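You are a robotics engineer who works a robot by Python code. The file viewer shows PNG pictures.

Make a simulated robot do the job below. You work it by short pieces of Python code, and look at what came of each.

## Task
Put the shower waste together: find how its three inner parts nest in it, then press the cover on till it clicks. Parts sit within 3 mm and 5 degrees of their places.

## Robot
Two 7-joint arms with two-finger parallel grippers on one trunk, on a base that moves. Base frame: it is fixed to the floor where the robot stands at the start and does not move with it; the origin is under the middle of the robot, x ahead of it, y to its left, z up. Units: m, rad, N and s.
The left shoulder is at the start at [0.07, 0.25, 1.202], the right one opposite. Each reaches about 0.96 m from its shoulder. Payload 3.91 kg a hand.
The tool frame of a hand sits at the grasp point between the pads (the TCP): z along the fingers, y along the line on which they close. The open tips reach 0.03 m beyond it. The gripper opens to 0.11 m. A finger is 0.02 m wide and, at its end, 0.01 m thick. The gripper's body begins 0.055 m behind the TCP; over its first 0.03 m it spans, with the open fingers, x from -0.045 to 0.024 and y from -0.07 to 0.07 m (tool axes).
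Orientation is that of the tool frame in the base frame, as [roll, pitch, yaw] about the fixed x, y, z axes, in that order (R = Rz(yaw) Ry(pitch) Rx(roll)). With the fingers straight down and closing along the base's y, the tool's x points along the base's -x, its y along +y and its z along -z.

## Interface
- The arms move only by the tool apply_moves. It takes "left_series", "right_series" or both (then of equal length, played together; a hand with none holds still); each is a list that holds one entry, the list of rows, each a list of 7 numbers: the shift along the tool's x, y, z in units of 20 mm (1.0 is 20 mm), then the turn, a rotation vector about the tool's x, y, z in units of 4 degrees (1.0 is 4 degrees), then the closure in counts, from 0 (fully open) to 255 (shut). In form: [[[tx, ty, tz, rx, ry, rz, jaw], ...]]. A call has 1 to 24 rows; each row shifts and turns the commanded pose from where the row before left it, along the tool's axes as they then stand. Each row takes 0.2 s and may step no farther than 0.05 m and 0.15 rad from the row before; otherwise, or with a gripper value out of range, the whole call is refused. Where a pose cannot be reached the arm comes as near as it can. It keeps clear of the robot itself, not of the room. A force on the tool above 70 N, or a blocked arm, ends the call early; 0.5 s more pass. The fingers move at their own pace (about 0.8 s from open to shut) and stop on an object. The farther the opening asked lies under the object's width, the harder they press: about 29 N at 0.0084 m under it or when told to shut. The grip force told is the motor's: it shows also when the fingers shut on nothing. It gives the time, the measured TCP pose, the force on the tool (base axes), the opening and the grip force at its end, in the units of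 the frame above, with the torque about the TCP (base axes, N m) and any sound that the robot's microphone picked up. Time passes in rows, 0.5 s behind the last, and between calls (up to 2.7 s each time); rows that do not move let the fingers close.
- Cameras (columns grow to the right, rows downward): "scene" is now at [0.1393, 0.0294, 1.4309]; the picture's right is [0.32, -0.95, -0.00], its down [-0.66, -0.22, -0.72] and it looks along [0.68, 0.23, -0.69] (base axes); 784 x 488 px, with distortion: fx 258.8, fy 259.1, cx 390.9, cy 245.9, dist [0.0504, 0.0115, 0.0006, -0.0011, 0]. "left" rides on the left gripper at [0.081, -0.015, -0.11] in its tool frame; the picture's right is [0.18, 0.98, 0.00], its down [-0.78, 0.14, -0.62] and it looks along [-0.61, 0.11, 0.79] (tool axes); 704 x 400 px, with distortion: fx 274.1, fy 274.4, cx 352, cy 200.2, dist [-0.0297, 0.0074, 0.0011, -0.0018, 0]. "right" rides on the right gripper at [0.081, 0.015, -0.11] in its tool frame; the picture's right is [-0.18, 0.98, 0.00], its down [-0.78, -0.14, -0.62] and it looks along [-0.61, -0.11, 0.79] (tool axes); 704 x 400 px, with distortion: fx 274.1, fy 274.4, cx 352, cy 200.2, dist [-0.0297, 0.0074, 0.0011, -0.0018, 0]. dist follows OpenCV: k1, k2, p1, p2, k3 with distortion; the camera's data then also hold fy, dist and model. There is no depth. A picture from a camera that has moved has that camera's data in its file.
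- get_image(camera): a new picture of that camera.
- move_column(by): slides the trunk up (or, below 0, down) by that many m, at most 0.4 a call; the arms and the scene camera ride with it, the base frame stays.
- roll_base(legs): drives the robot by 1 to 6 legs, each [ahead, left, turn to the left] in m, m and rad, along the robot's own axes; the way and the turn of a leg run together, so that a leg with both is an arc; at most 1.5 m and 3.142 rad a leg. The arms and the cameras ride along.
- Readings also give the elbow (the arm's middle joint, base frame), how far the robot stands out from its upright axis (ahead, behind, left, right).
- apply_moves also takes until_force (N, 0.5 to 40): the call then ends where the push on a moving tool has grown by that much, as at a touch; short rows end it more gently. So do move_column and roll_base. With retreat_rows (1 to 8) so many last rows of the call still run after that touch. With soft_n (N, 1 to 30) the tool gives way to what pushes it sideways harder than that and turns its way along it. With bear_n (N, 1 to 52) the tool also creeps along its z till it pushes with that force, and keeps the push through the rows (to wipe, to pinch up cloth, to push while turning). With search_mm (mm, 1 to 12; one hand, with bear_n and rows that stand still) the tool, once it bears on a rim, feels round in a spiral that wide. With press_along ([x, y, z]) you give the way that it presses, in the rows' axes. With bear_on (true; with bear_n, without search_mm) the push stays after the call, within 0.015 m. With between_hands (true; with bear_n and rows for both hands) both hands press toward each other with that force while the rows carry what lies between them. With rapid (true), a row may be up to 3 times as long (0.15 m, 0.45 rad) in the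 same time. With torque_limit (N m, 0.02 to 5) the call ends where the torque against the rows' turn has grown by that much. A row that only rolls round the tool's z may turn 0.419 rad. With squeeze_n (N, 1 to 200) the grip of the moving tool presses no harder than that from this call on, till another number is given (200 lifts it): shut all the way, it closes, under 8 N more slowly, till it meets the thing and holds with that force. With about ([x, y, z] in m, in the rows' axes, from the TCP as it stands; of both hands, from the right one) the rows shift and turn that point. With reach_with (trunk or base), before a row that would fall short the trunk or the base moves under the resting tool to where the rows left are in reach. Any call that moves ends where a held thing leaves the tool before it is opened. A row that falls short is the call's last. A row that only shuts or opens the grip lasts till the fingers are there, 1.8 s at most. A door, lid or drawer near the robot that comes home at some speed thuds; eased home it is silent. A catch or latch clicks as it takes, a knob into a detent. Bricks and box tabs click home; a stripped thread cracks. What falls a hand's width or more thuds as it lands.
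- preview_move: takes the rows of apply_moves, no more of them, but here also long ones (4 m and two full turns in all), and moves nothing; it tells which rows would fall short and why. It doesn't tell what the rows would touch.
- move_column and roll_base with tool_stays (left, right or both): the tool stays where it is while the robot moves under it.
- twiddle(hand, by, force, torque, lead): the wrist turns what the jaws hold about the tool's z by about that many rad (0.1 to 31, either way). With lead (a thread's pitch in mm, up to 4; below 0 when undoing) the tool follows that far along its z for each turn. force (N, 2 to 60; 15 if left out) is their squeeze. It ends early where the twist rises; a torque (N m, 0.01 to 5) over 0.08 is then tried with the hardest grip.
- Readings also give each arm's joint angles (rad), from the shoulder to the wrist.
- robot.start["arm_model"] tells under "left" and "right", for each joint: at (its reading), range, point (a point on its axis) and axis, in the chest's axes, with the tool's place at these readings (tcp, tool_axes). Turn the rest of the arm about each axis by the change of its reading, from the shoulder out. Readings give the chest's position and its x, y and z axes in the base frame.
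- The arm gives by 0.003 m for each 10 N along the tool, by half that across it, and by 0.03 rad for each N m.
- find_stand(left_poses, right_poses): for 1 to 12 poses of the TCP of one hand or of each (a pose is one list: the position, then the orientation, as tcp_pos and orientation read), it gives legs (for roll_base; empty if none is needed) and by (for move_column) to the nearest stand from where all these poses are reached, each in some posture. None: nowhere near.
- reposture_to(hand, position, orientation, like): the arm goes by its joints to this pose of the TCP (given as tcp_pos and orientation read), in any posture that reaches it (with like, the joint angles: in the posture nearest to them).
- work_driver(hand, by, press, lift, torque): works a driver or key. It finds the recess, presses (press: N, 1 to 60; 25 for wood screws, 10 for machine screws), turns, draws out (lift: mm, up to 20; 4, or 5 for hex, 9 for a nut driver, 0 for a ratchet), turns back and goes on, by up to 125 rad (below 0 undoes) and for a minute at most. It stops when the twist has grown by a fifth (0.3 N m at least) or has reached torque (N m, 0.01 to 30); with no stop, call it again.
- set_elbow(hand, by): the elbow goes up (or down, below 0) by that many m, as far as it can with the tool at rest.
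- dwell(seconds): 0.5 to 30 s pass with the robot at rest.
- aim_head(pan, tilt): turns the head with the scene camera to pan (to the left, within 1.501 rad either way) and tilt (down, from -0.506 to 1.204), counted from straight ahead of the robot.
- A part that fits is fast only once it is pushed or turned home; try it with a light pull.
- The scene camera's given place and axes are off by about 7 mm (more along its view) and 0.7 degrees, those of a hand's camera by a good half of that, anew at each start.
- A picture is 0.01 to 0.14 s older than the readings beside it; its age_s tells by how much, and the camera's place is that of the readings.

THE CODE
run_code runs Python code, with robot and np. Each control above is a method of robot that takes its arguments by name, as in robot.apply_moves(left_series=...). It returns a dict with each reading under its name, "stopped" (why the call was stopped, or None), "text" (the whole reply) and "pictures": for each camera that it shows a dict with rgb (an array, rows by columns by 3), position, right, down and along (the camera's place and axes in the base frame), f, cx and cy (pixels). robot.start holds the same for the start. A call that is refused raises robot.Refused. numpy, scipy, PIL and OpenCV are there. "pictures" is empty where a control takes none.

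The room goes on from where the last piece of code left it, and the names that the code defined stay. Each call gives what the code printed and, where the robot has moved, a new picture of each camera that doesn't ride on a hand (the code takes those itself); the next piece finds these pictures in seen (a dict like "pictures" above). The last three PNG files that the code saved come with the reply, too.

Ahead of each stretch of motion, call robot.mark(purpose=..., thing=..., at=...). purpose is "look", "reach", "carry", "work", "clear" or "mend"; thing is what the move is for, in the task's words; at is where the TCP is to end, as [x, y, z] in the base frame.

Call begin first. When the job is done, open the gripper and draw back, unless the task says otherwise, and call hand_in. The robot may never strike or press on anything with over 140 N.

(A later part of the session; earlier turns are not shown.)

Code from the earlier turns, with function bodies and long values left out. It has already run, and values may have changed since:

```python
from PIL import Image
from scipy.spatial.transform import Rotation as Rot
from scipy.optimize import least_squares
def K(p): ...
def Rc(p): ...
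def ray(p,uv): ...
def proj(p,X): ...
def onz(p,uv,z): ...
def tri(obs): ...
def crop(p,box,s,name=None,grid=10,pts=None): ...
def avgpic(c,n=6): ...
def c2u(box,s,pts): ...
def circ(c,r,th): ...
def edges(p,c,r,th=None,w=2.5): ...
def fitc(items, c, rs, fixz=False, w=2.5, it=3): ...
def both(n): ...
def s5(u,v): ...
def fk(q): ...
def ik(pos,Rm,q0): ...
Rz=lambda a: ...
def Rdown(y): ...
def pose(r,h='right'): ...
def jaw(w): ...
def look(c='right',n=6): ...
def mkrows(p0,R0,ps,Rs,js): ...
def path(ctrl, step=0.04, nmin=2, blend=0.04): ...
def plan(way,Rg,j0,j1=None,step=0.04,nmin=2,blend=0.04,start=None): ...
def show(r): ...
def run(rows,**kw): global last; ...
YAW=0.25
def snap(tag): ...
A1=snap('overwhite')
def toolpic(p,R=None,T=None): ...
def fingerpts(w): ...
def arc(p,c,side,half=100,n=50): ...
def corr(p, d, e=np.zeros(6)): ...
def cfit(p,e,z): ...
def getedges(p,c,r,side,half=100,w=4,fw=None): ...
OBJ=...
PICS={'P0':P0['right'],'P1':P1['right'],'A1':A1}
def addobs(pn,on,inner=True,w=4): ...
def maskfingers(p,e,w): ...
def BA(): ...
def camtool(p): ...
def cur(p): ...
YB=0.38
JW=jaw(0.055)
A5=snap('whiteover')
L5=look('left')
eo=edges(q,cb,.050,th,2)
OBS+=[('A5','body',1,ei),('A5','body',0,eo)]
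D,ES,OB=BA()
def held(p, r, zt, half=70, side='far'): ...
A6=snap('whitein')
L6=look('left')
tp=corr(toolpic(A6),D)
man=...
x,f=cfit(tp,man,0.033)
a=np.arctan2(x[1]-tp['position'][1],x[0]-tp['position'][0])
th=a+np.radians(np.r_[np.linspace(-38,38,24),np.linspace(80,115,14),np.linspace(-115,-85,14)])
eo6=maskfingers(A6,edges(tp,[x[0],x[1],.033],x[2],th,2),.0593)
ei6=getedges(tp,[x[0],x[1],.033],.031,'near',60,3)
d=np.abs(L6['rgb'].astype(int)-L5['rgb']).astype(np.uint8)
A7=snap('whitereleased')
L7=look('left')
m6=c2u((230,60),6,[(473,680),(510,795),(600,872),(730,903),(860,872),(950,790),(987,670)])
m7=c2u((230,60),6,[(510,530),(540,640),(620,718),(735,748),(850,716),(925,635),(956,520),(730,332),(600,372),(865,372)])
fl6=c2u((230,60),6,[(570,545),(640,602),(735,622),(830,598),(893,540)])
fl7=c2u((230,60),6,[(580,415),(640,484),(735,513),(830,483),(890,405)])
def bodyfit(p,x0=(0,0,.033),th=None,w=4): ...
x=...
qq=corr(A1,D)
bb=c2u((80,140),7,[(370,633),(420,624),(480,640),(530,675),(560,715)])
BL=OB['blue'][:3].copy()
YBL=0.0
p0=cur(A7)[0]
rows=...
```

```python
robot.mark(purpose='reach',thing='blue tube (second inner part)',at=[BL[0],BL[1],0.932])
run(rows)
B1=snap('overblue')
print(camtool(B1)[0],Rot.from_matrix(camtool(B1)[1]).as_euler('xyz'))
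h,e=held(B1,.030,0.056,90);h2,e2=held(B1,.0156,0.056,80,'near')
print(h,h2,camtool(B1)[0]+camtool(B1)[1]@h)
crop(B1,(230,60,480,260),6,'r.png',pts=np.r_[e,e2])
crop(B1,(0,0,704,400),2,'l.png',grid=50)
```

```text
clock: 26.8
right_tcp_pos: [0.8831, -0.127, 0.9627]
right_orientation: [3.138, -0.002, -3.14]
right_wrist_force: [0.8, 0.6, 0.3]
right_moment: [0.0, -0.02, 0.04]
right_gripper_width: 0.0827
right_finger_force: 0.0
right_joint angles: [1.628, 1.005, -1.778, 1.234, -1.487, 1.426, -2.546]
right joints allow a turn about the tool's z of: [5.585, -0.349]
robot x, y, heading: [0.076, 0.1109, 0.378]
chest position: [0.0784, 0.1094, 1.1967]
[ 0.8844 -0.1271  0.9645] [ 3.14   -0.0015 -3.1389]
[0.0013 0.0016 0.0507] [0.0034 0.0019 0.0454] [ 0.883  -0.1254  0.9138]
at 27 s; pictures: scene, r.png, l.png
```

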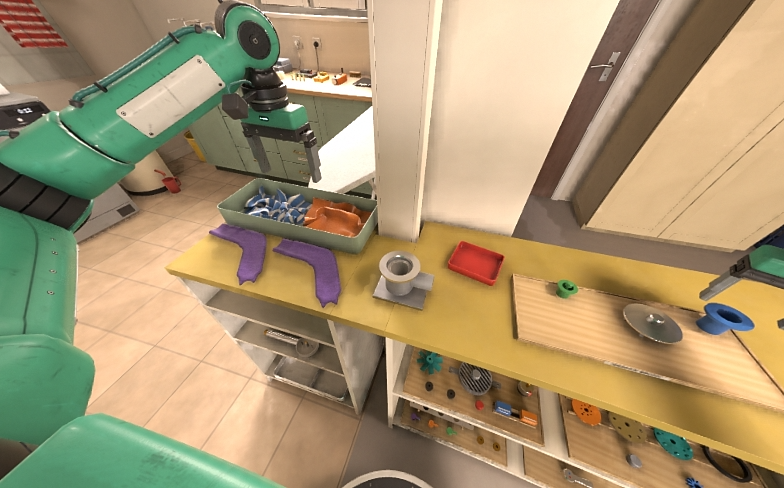

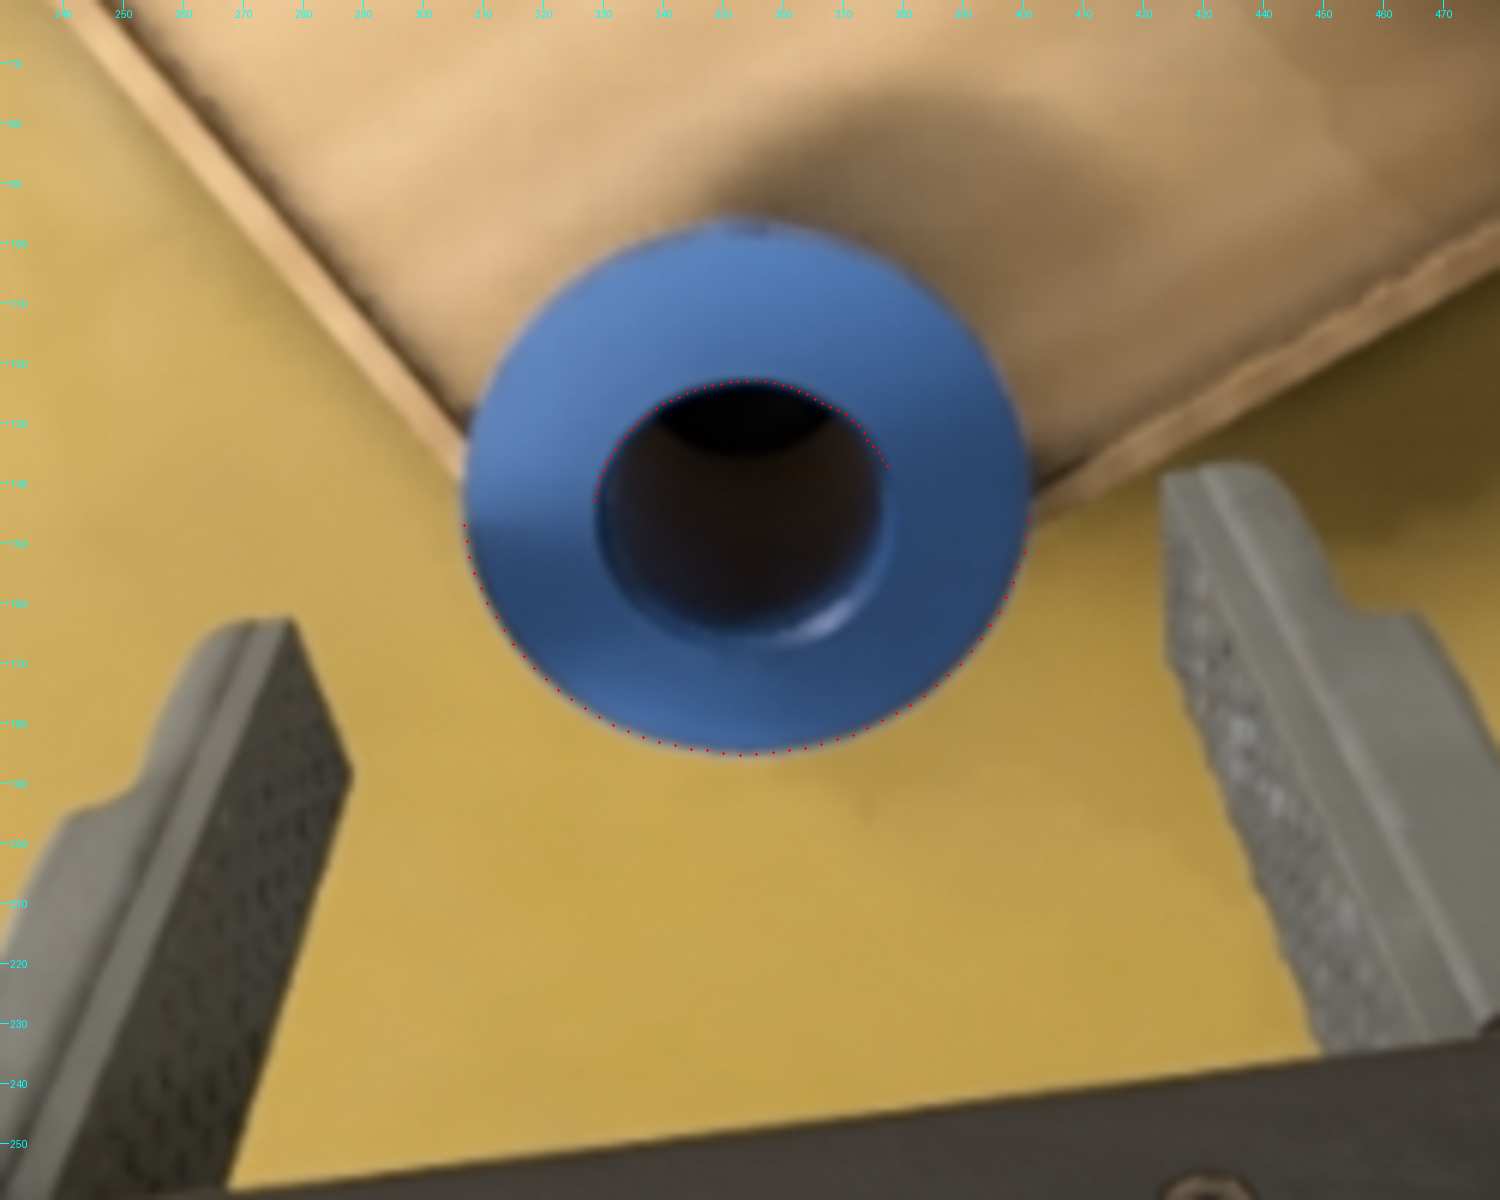

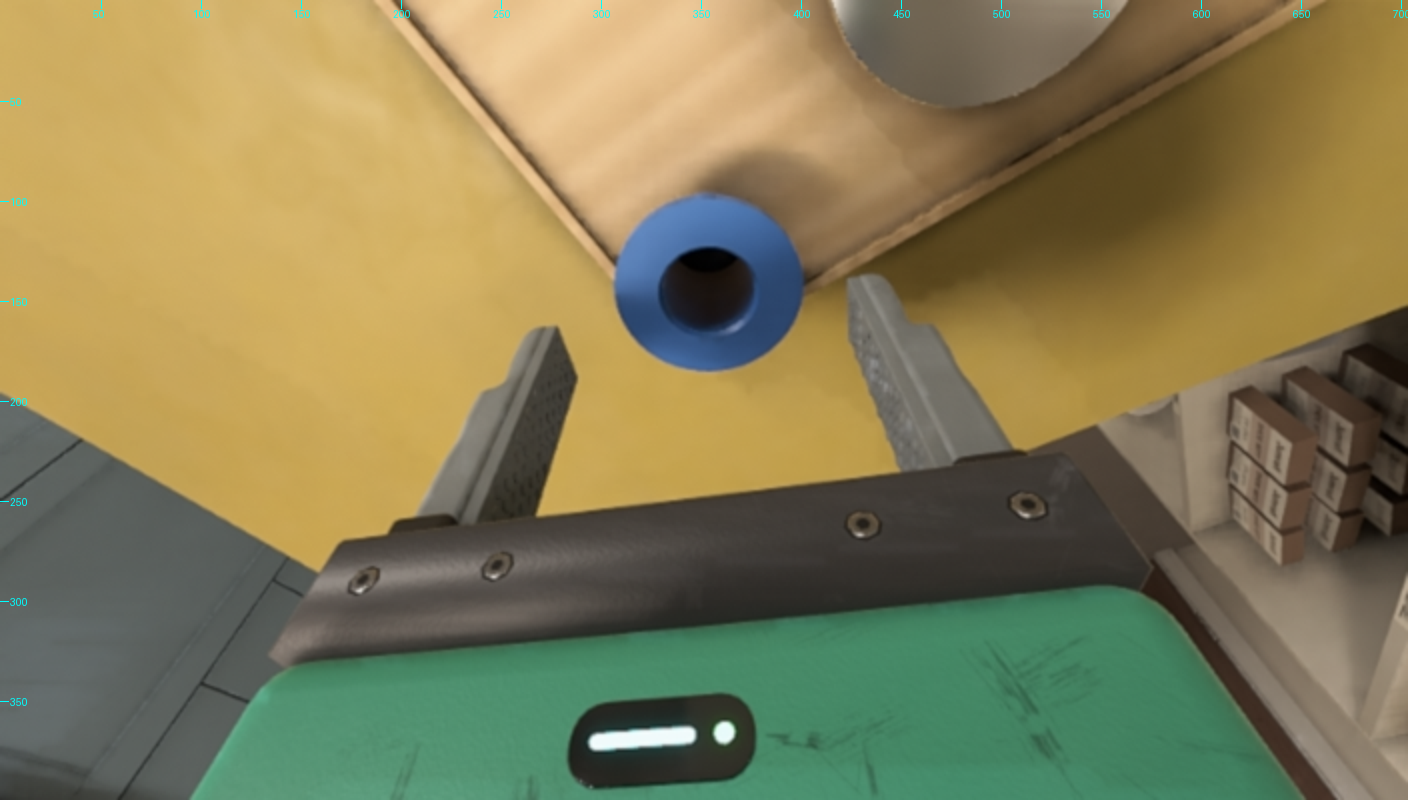

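```python
def rel(d,js,n=None):
    n=len(js);t=np.arange(n+1)/n;e=np.diff(3*t**2-2*t**3)
    return [[float(v) for v in np.r_[np.array(d)*k/0.02,0,0,0,j]] for k,j in zip(e,js)]
robot.mark(purpose='reach',thing='blue tube (second inner part)',at=[0.8837,-0.1254,0.932])
rows=rel([0.0006,0.0018,0.0325],[jaw(w) for w in (0.083,0.08,0.077,0.074)])
rows+=[[0,0,0,0,0,0,jaw(w)] for w in (0.070,0.064,0.060,0.055,0.055)]
run(rows,squeeze_n=8)
B2=snap('gripblue')
h,e=held(B2,.030,0.018,70);print(h,camtool(B2)[0])
crop(B2,(230,60,480,260),6,'r.png',pts=e)
```

```text
clock: 29.5
right_tcp_pos: [0.8838, -0.1237, 0.9315]
right_orientation: [3.136, -0.004, -3.14]
right_wrist_force: [0.5, 0.0, 0.0]
right_mean force: [0.0, 0.01, 0.02]
right_moment: [-0.02, 0.01, -0.01]
right_gripper_width: 0.0594
right_finger_force: 8.3
right_joint angles: [1.573, 0.993, -1.78, 1.22, -1.492, 1.372, -2.548]
right joints allow a turn about the tool's z of: [5.585, -0.349]
robot x, y, heading: [0.076, 0.1109, 0.378]
chest position: [0.0784, 0.1094, 1.1967]
[ 0.0003 -0.0003  0.018 ] [ 0.8845 -0.1252  0.9323]
at 30 s; pictures: scene, r.png
```

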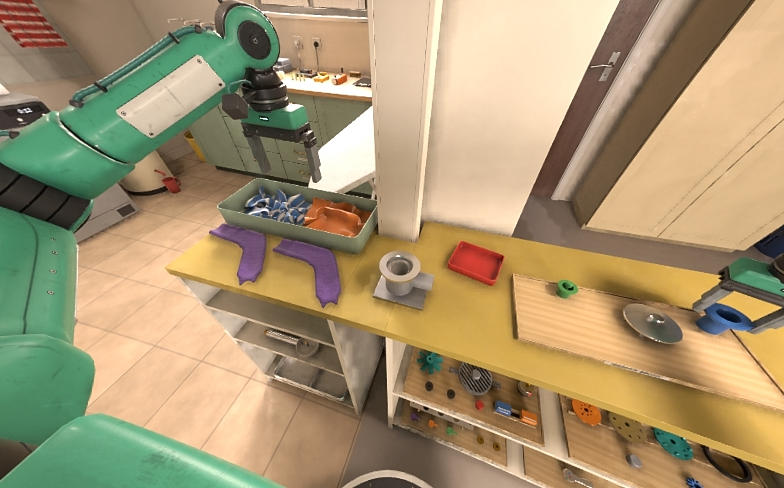

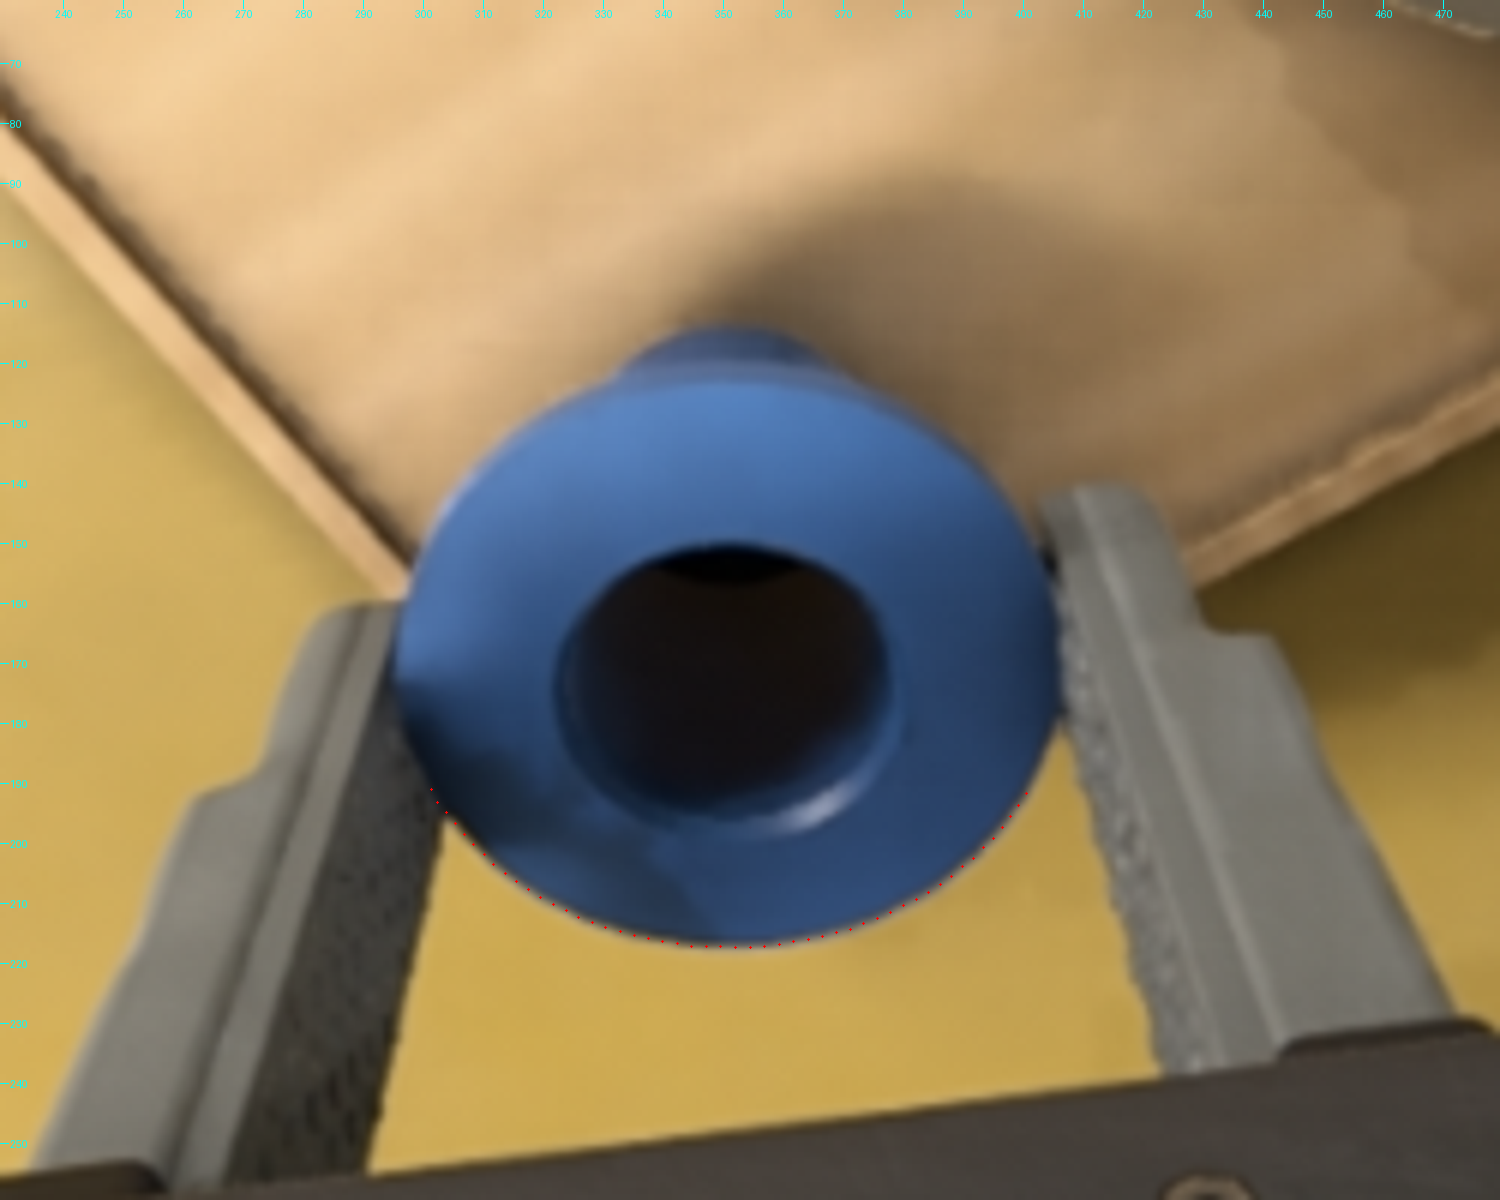

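```python
B=np.array([0.5424,0.4512,0.943])
robot.mark(purpose='carry',thing='blue tube (second inner part)',at=[B[0],B[1],0.978])
p0=cur(B2)[0]
rows=plan([[p0[0],p0[1],1.035],[B[0]+.001,B[1]-.002,1.025]],Rdown(YB),JW,step=0.049,blend=0.08,start=cur(B2))
print(len(rows))
run(rows)
B3=snap('blueover')
c,R=camtool(B3);print(c,Rot.from_matrix(R).as_euler('xyz'))
h,e=held(B3,.030,0.018,70);print('held',h)
x,eb,m=bodyfit(B3,R.T@(B-c),np.r_[np.linspace(52,115,22),np.linspace(-115,-52,22)]);print('body',x,c+R@x,m)
crop(B3,(230,30,480,240),6,'r.png',pts=np.r_[e,eb])
```

```text
23
clock: 35.2
right_tcp_pos: [0.5453, 0.45, 1.023]
right_orientation: [-3.14, 0.008, -2.762]
right_wrist_force: [-0.2, -0.9, 0.6]
right_moment: [0.0, -0.01, -0.01]
right_gripper_width: 0.0594
right_finger_force: 7.9
right_joint angles: [1.67, -0.038, -1.663, 1.347, -1.463, 1.497, -1.766]
right joints allow a turn about the tool's z of: [4.887, -1.222]
robot x, y, heading: [0.076, 0.1109, 0.378]
chest position: [0.0779, 0.112, 1.2018]
[0.5449 0.4491 1.0228] [-3.1394  0.0058 -2.7624]
held [ 0.0004 -0.0003  0.0179]
body [0.0027 0.0024 0.0808] [0.542  0.4503 0.942 ] 0.10729997266901298
at 35 s; pictures: scene, r.png
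```

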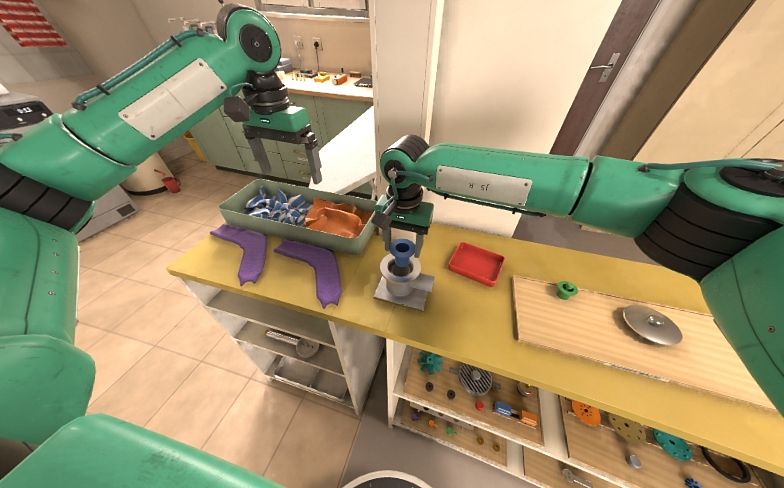

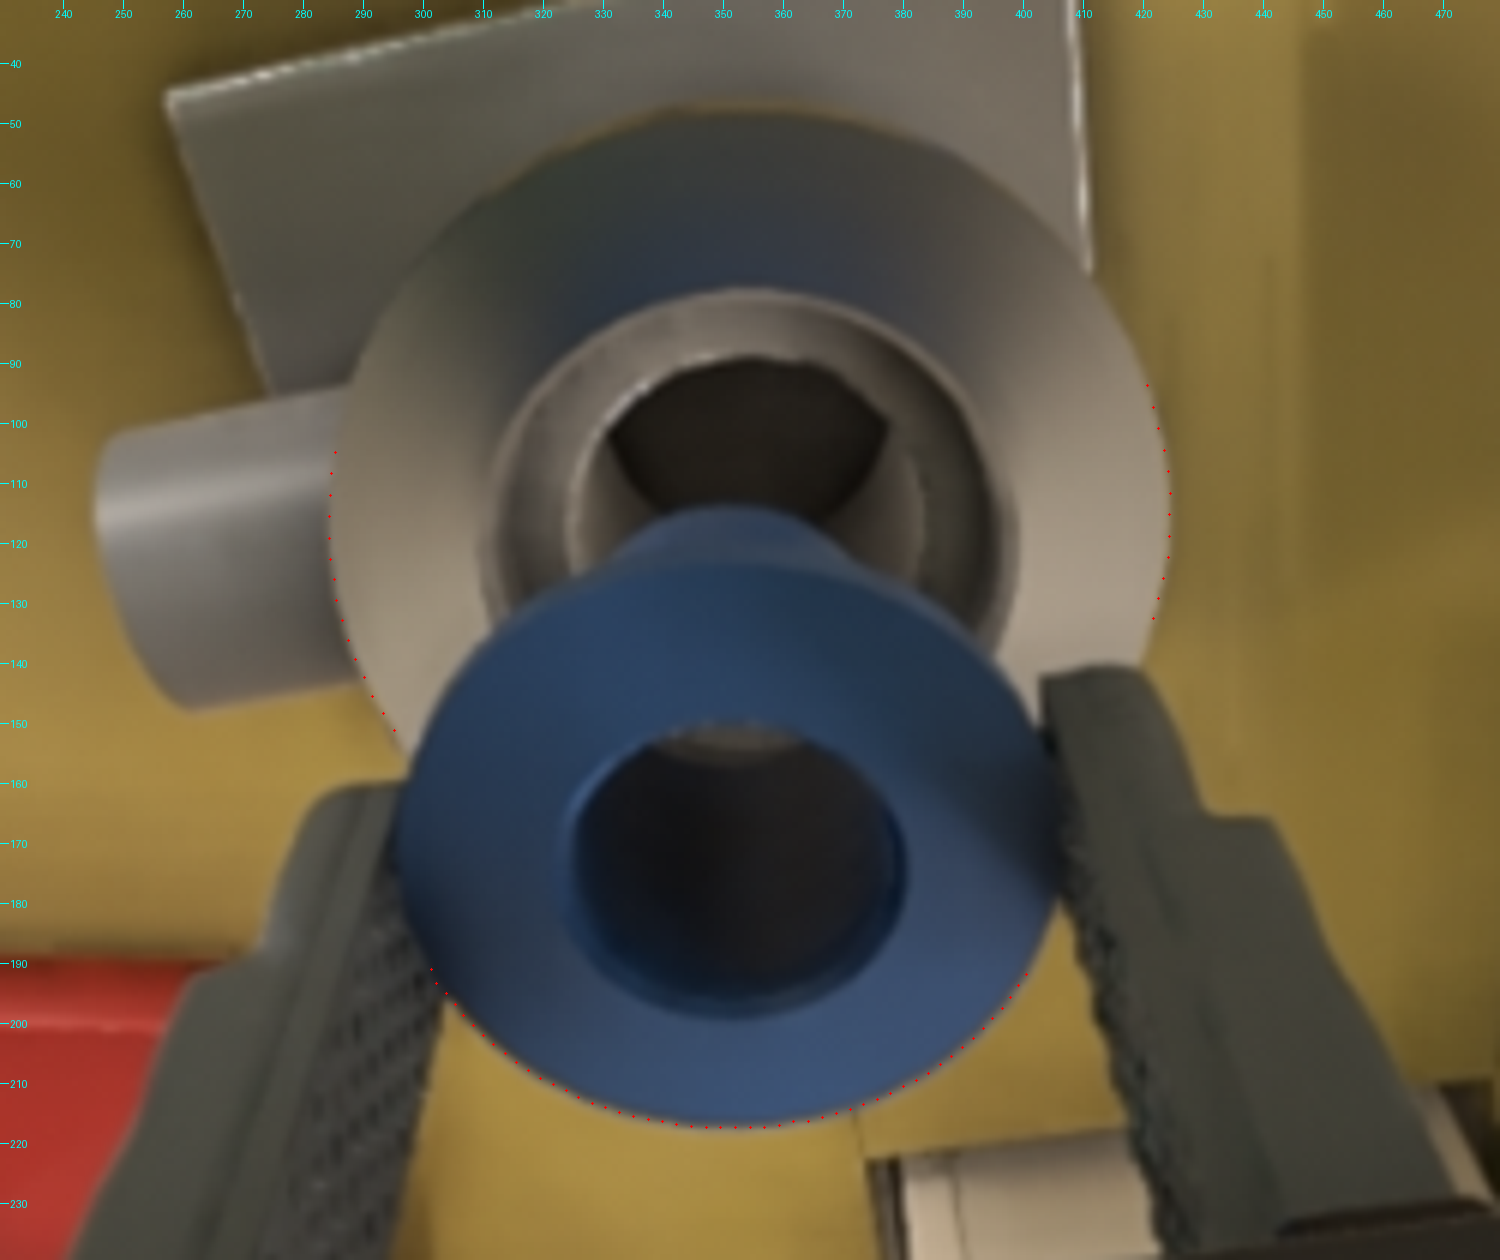

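```python
dz=rel([0,0,0.044],[JW]*5)
for r_,k in zip(dz,[.5,.5,0,0,0]): r_[0]=0.0022*k/.02; r_[1]=0.0031*k/.02
run(dz)
B4=snap('bluein')
c,R=camtool(B4);print(c,Rot.from_matrix(R).as_euler('xyz'))
h,e=held(B4,.030,0.018,70);print('held',h)
x,eb,m=bodyfit(B4,[0,0,.036]);print('body',x,c+R@x,m)
crop(B4,(230,50,480,240),6,'r.png',pts=np.r_[e,eb])
```

```text
clock: 36.5
right_tcp_pos: [0.541, 0.452, 0.9772]
right_orientation: [-3.138, 0.005, -2.763]
right_wrist_force: [-0.1, 0.0, -0.5]
right_moment: [0.01, 0.01, 0.0]
right_gripper_width: 0.0594
right_finger_force: 7.5
right_joint angles: [1.625, -0.051, -1.721, 1.346, -1.494, 1.433, -1.758]
right joints allow a turn about the tool's z of: [5.061, -1.222]
robot x, y, heading: [0.076, 0.1109, 0.378]
chest position: [0.0783, 0.1112, 1.2008]
[0.5403 0.4524 0.9783] [-3.139   0.0068 -2.7619]
held [ 0.0006 -0.0002  0.0176]
body [-0.0006 -0.0008  0.0361] [0.5414 0.4519 0.9422] 0.09408268749431375
at 37 s; pictures: scene, r.png
```

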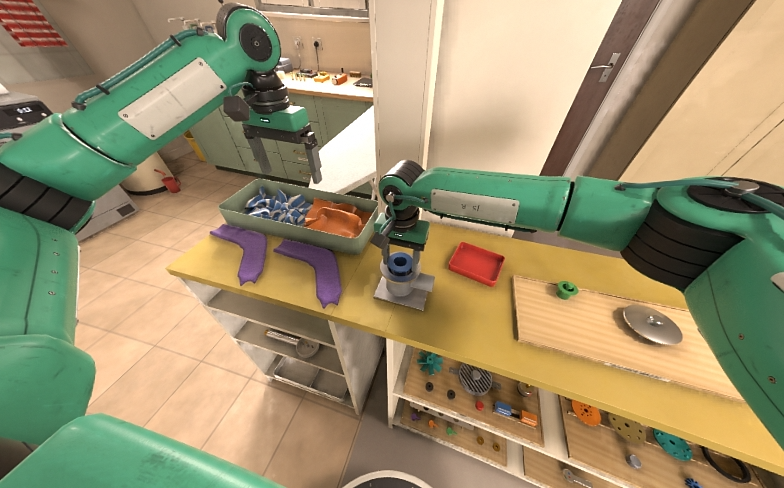

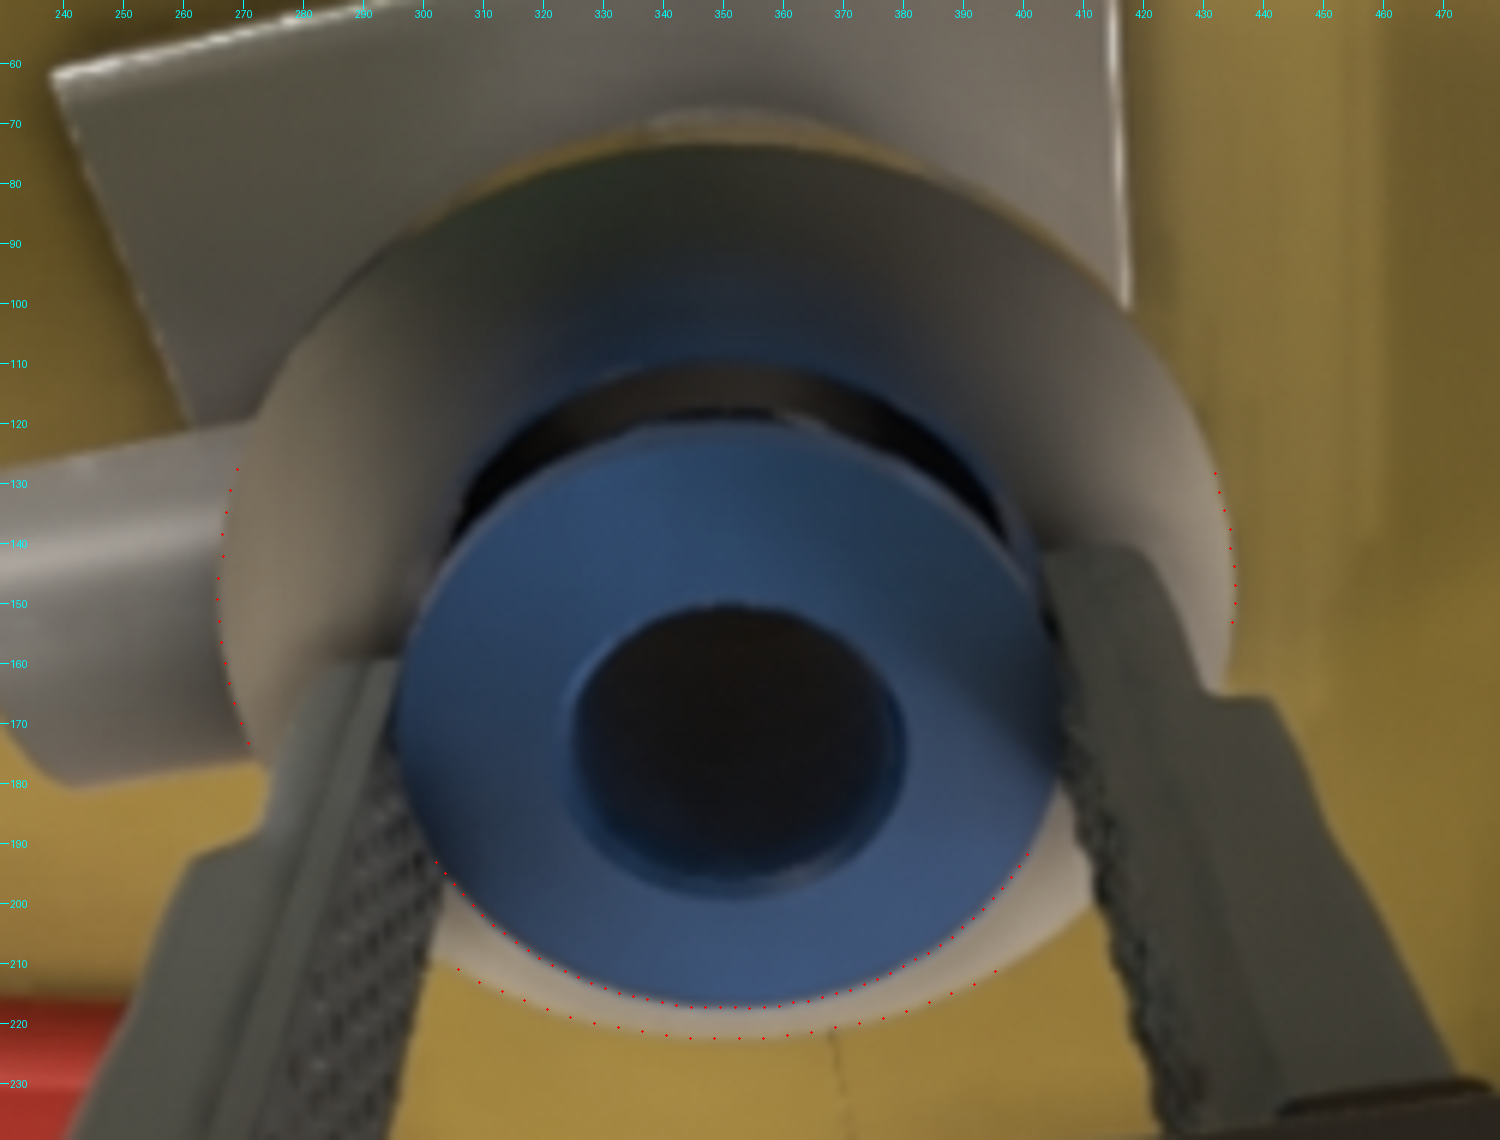

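```python
run([[-0.0010/.02,-0.0005/.02,0.0015/.02,0,0,0,JW]])
B5=snap('bluein2')
x,eb,m=bodyfit(B5,[0,0,.0345]);h,e=held(B5,.030,0.018,70);print('body',x,'held',h)
if np.linalg.norm((x-h)[:2])<0.0009:
    robot.mark(purpose='clear',thing='blue tube (second inner part)',at=[0.5415,0.452,0.977])
    run([[0,0,0,0,0,0,jaw(0.063)],[0,0,0,0,0,0,jaw(0.070)]])
    B6=snap('bluereleased')
    crop(B6,(230,50,480,240),6,'r.png')
    L8=look('left');crop(L8,(0,0,260,130),5,'l.png')
```

```text
clock: 37.0
right_tcp_pos: [0.5422, 0.4527, 0.9764]
right_orientation: [-3.139, 0.007, -2.762]
right_wrist_force: [-0.1, -1.5, 0.1]
right_moment: [-0.02, -0.04, 0.01]
right_gripper_width: 0.0594
right_finger_force: 8.2
right_joint angles: [1.623, -0.051, -1.723, 1.34, -1.494, 1.431, -1.761]
right joints allow a turn about the tool's z of: [5.061, -1.222]
robot x, y, heading: [0.076, 0.1109, 0.378]
chest position: [0.0784, 0.1112, 1.2008]
body [ 0.0009 -0.0007  0.0349] held [ 0.0005 -0.0002  0.0177]
clock: 37.8
right_tcp_pos: [0.5425, 0.4526, 0.9763]
right_orientation: [-3.138, 0.005, -2.762]
right_wrist_force: [-0.7, -0.1, 0.2]
right_mean force: [0.11, 0.17, 0.31]
right_moment: [0.03, 0.01, -0.02]
right_gripper_width: 0.0705
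right_finger_force: 0.1
right_joint angles: [1.621, -0.051, -1.723, 1.339, -1.494, 1.433, -1.763]
right joints allow a turn about the tool's z of: [5.061, -1.222]
robot x, y, heading: [0.076, 0.1109, 0.378]
chest position: [0.0783, 0.1112, 1.2008]
at 38 s; pictures: scene, r.png, l.png
```

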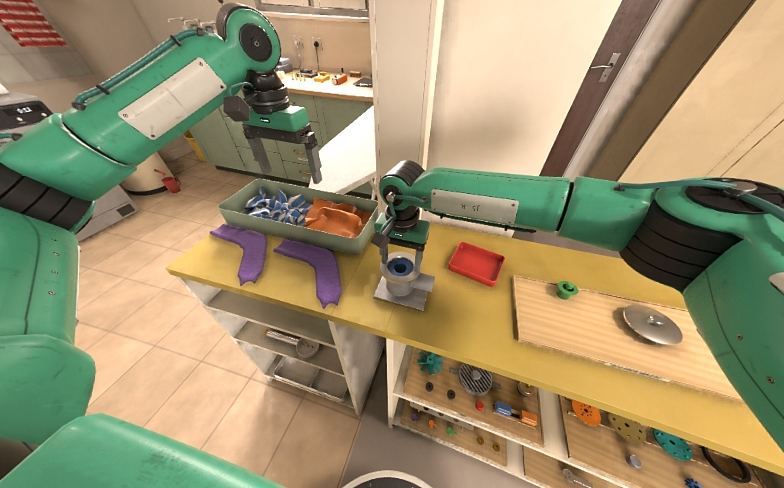

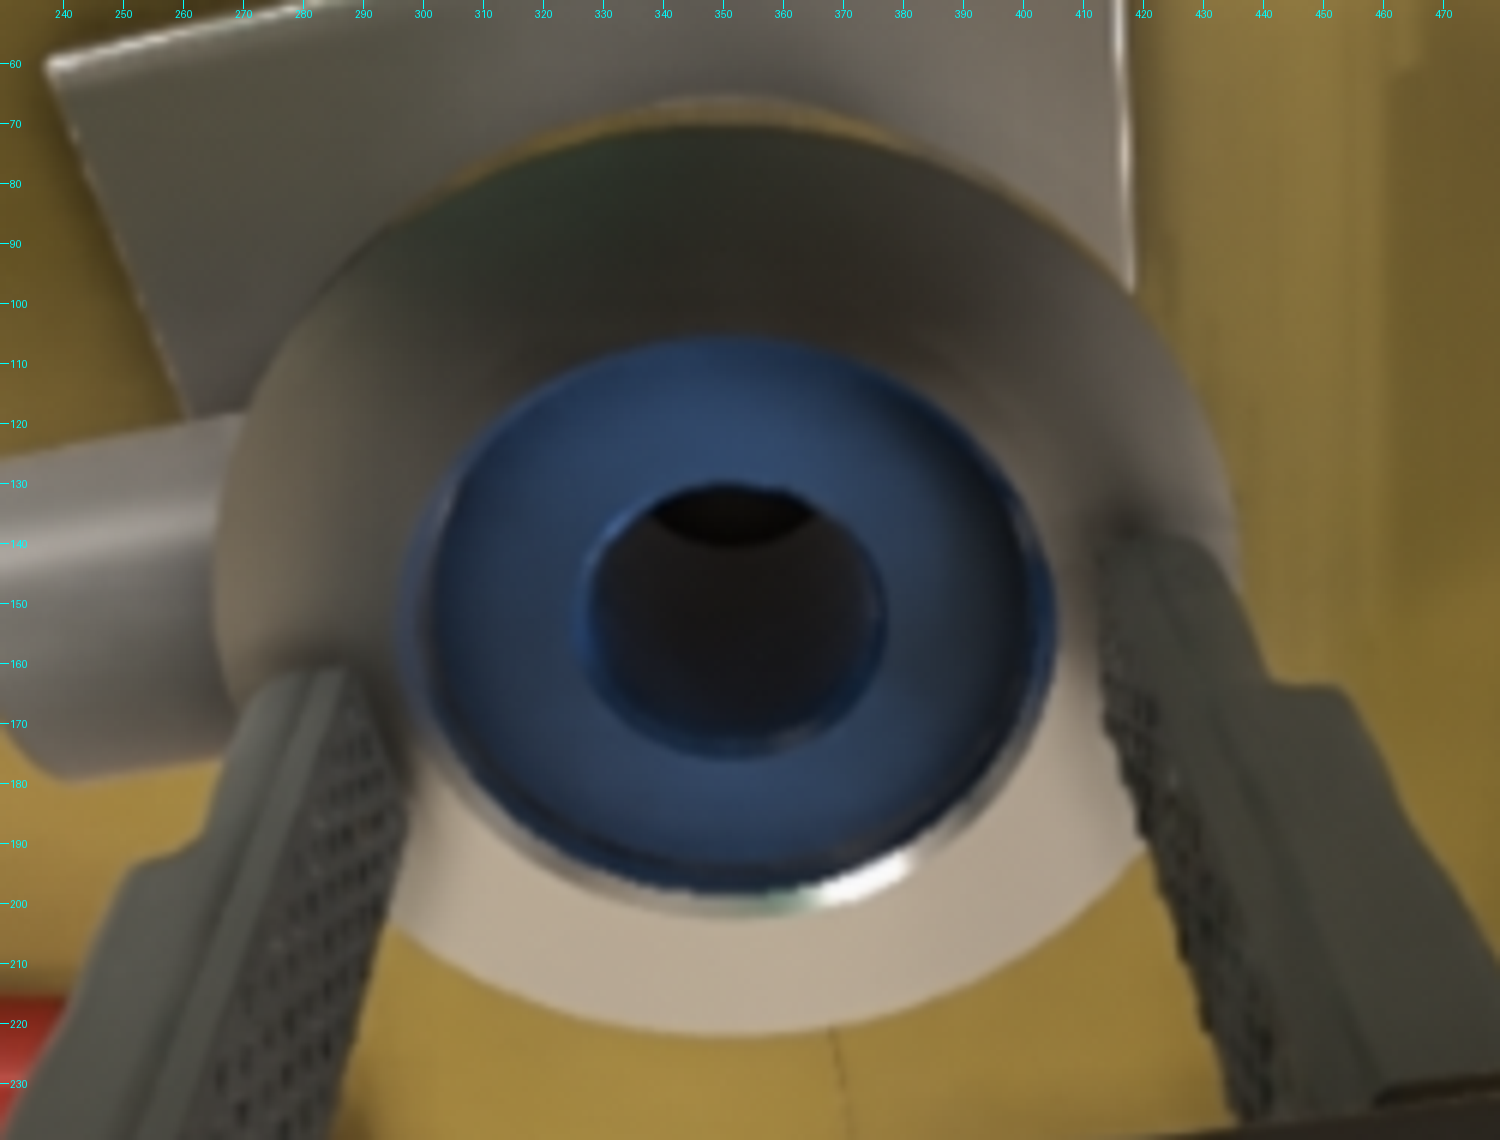

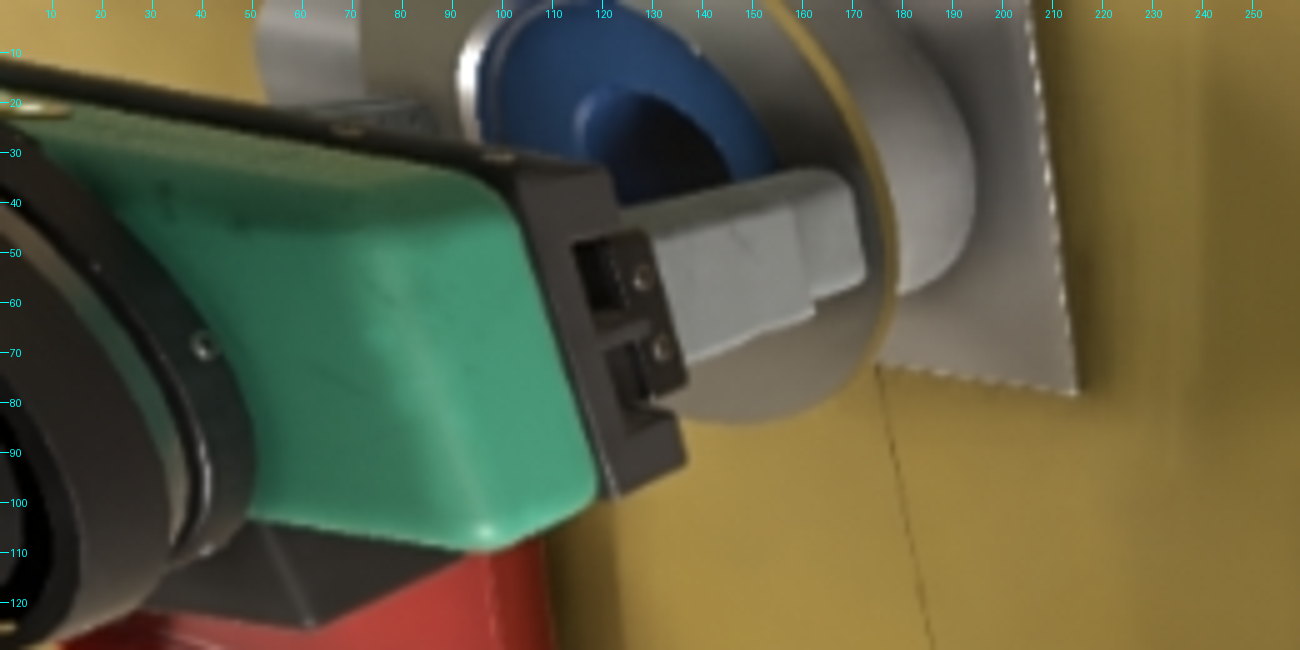

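```python
m4=c2u((230,50),6,[(562,745),(600,845),(730,900),(860,850),(908,745),(730,597)])
m6b=c2u((230,50),6,[(572,618),(610,712),(732,762),(850,714),(888,618),(730,478)])
print(cfit(tp,m4,0.0177)[0])
for z in (0.037,0.039,0.041,0.043): print(z,cfit(tp,m6b,z)[0])
qq=corr(A1,D);G=OB['green'][:3].copy()
kn=c2u((295,65),7,[(374,1028),(390,1062),(427,1076),(462,1062),(480,1028),(427,988)])
for z in (0.90,0.905,0.91,0.915,0.92): print('knob',z,cfit(qq,kn,z)[0],G)
robot.mark(purpose='reach',thing='green hair basket (third inner part)',at=[G[0],G[1],0.932])
p0=cur(B6)[0]
rows=plan([[p0[0],p0[1],1.025],[G[0],G[1],1.01],[G[0],G[1],0.968]],Rdown(YAW),jaw(0.070),jaw(0.05),step=0.049,blend=0.05,start=cur(B6))
print(len(rows))
run(rows)
G1=snap('overgreen')
c,R=camtool(G1);print(c,Rot.from_matrix(R).as_euler('xyz'))
crop(G1,(280,70,430,200),9,'r.png')
```

```text
[0.0008 0.0001 0.0159]
0.037 [0.0035 0.0003 0.0157]
0.039 [0.0024 0.0001 0.0159]
0.041 [ 0.0013 -0.0001  0.0161]
0.043 [ 0.0003 -0.0003  0.0163]
knob 0.9 [0.7912 0.1219 0.0072] [0.7823 0.1206 0.8961]
knob 0.905 [0.7869 0.1215 0.0071] [0.7823 0.1206 0.8961]
knob 0.91 [0.7826 0.1211 0.0069] [0.7823 0.1206 0.8961]
knob 0.915 [0.7784 0.1207 0.0067] [0.7823 0.1206 0.8961]
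knob 0.92 [0.7741 0.1204 0.0065] [0.7823 0.1206 0.8961]
15
clock: 41.8
right_tcp_pos: [0.7805, 0.12, 0.9674]
right_orientation: [3.141, -0.003, -2.892]
right_wrist_force: [-0.9, -0.4, -0.5]
right_moment: [0.04, 0.01, 0.02]
right_gripper_width: 0.0494
right_finger_force: 0.2
right_joint angles: [1.62, 0.712, -1.751, 1.511, -1.527, 1.422, -2.222]
right joints allow a turn about the tool's z of: [5.236, -0.698]
robot x, y, heading: [0.076, 0.1109, 0.378]
chest position: [0.0782, 0.109, 1.1998]
[0.7799 0.1186 0.9672] [ 3.1415 -0.0024 -2.8906]
at 42 s; pictures: scene, r.png
```

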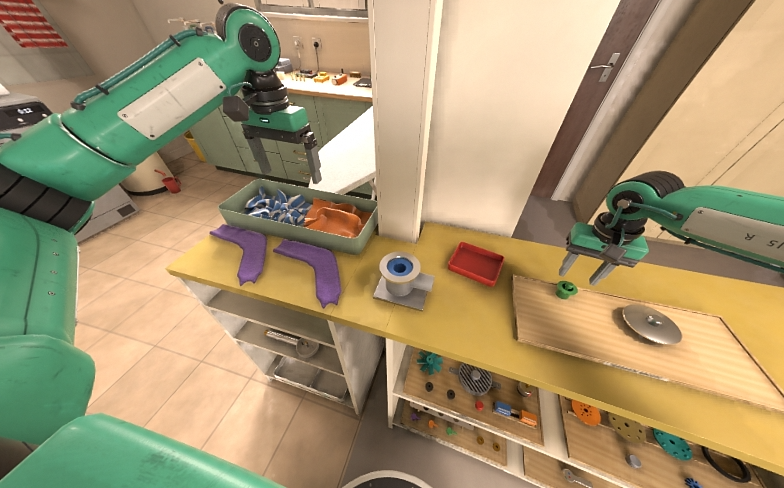

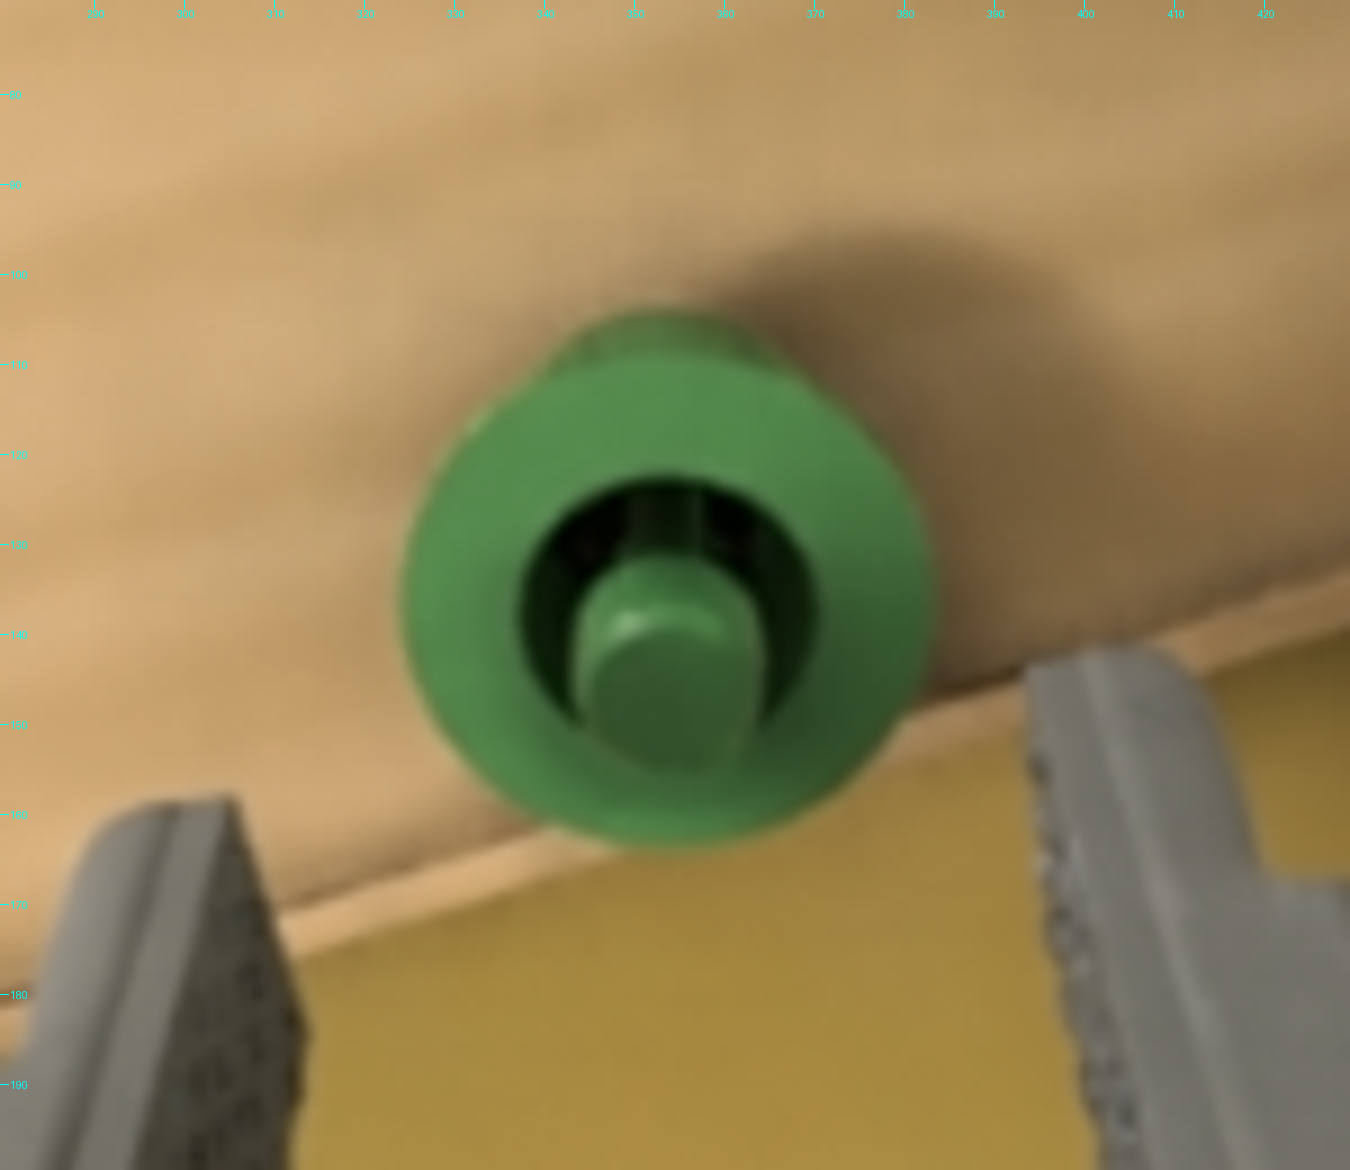

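```python
PICS['G1']=G1; OBJ['green']=(list(OB['green'][:3]),.0206,.0116)
addobs('G1','green',w=5)
OBS=[o for o in OBS if not (o[1]=='body' and o[2]==1)]
D2,ES2,OB2=BA()
e=[o[3] for o in OBS if o[0]=='G1'];
for z in (0.068,0.070,0.072,0.074): print(z,cfit(tp,e[0],z)[0],cfit(tp,e[1],z)[0])
kt=c2u((280,70),9,[(590,700),(612,752),(670,774),(728,752),(750,700),(670,628),(612,650),(728,650)])
kb=c2u((280,70),9,[(574,640),(600,582),(668,552),(738,580),(764,640)])
bt=c2u((280,70),9,[(555,360),(600,322),(662,305),(725,320),(775,355)])
for z in (0.054,0.056,0.058): print('top',z,cfit(tp,kt,z)[0])
for z in (0.064,0.066,0.068): print('kbot',z,cfit(tp,kb,z)[0])
for z in (0.098,0.101,0.104): print('bot',z,cfit(tp,bt,z)[0])
c,R=camtool(G1);print(R.T@(OB2['green'][:3]-c))
```

```text
d [-0.     -0.0013  0.002   0.0015  0.001   0.0009] sd [0.0003 0.0003 0.0007 0.0014 0.0014 0.0014] rms 0.4080923790703355
[[-0.0001  0.0001 -0.      0.     -0.0002 -0.0011]
 [-0.0002  0.0003 -0.     -0.0005 -0.0005 -0.0011]
 [ 0.0003 -0.0005 -0.     -0.0005 -0.0006  0.002 ]
 [-0.0001 -0.0001 -0.0001  0.0002 -0.0002  0.0001]
 [ 0.     -0.0001  0.0004  0.0013  0.0015  0.0004]
 [-0.      0.0003 -0.0002 -0.0005  0.     -0.0002]]
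white [0.7066 0.1143 0.9223 0.0301 0.0224] [0.0007 0.0003 0.0011 0.0001 0.0001]
blue [ 0.8838 -0.1263  0.9126  0.0299  0.0156] [0.001  0.0009 0.001  0.0001 0.0001]
green [0.7813 0.1205 0.8974 0.0206 0.0115] [0.001  0.0004 0.0015 0.0002 0.0001]
cover [ 0.8017 -0.0344  0.8863  0.0456 -0.    ] [0.0008 0.0006 0.001  0.0002 0.02  ]
body [0.5424 0.452  0.94   0.0505 0.0321] [0.0007 0.0006 0.0014 0.0003 0.02  ]
fing [-0.1442 -0.3331  0.4282  0.527  -0.1274 -0.2354 -0.1477  0.0174]
0.068 [-0.0009  0.0012  0.0205] [-0.0013  0.0011  0.0115]
0.07 [-0.0018  0.001   0.0208] [-0.0022  0.001   0.0116]
0.072 [-0.0027  0.0008  0.021 ] [-0.0032  0.0008  0.0118]
0.074 [-0.0037  0.0007  0.0212] [-0.0041  0.0006  0.0119]
top 0.054 [-0.0011  0.0012  0.0058]
top 0.056 [-0.0021  0.001   0.0059]
top 0.058 [-0.0031  0.0009  0.006 ]
kbot 0.064 [-0.0012  0.0012  0.0072]
kbot 0.066 [-0.0021  0.001   0.0073]
kbot 0.068 [-0.0031  0.0009  0.0073]
bot 0.098 [0.0008 0.0015 0.012 ]
bot 0.101 [-0.0004  0.0013  0.0122]
bot 0.104 [-0.0015  0.0011  0.0124]
[-0.002   0.0014  0.0698]
at 42 s; pictures: none, as the robot has not moved
```

```python
rows=rel([-0.0019,0.0013,0.0345],[jaw(w) for w in (0.045,0.04,0.035,0.030)])
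rows+=[[0,0,0,0,0,0,jaw(w)] for w in (0.024,0.018,0.0142,0.0095,0.0095)]
JG=jaw(0.0095)
run(rows,squeeze_n=8)
G2=snap('gripgreen')
crop(G2,(280,90,430,220),9,'r.png')
print(camtool(G2)[0])
```

```text
clock: 45.0
right_tcp_pos: [0.782, 0.1226, 0.9327]
right_orientation: [-3.141, -0.004, -2.891]
right_wrist_force: [-0.2, 0.6, 0.0]
right_mean force: [-0.04, -0.09, -0.01]
right_moment: [0.0, -0.01, -0.03]
right_gripper_width: 0.013
right_finger_force: 7.3
right_joint angles: [1.569, 0.693, -1.763, 1.482, -1.555, 1.379, -2.225]
right joints allow a turn about the tool's z of: [5.236, -0.698]
robot x, y, heading: [0.076, 0.1109, 0.378]
chest position: [0.0783, 0.1089, 1.1998]
[0.7822 0.1211 0.9333]
at 45 s; pictures: scene, r.png
```

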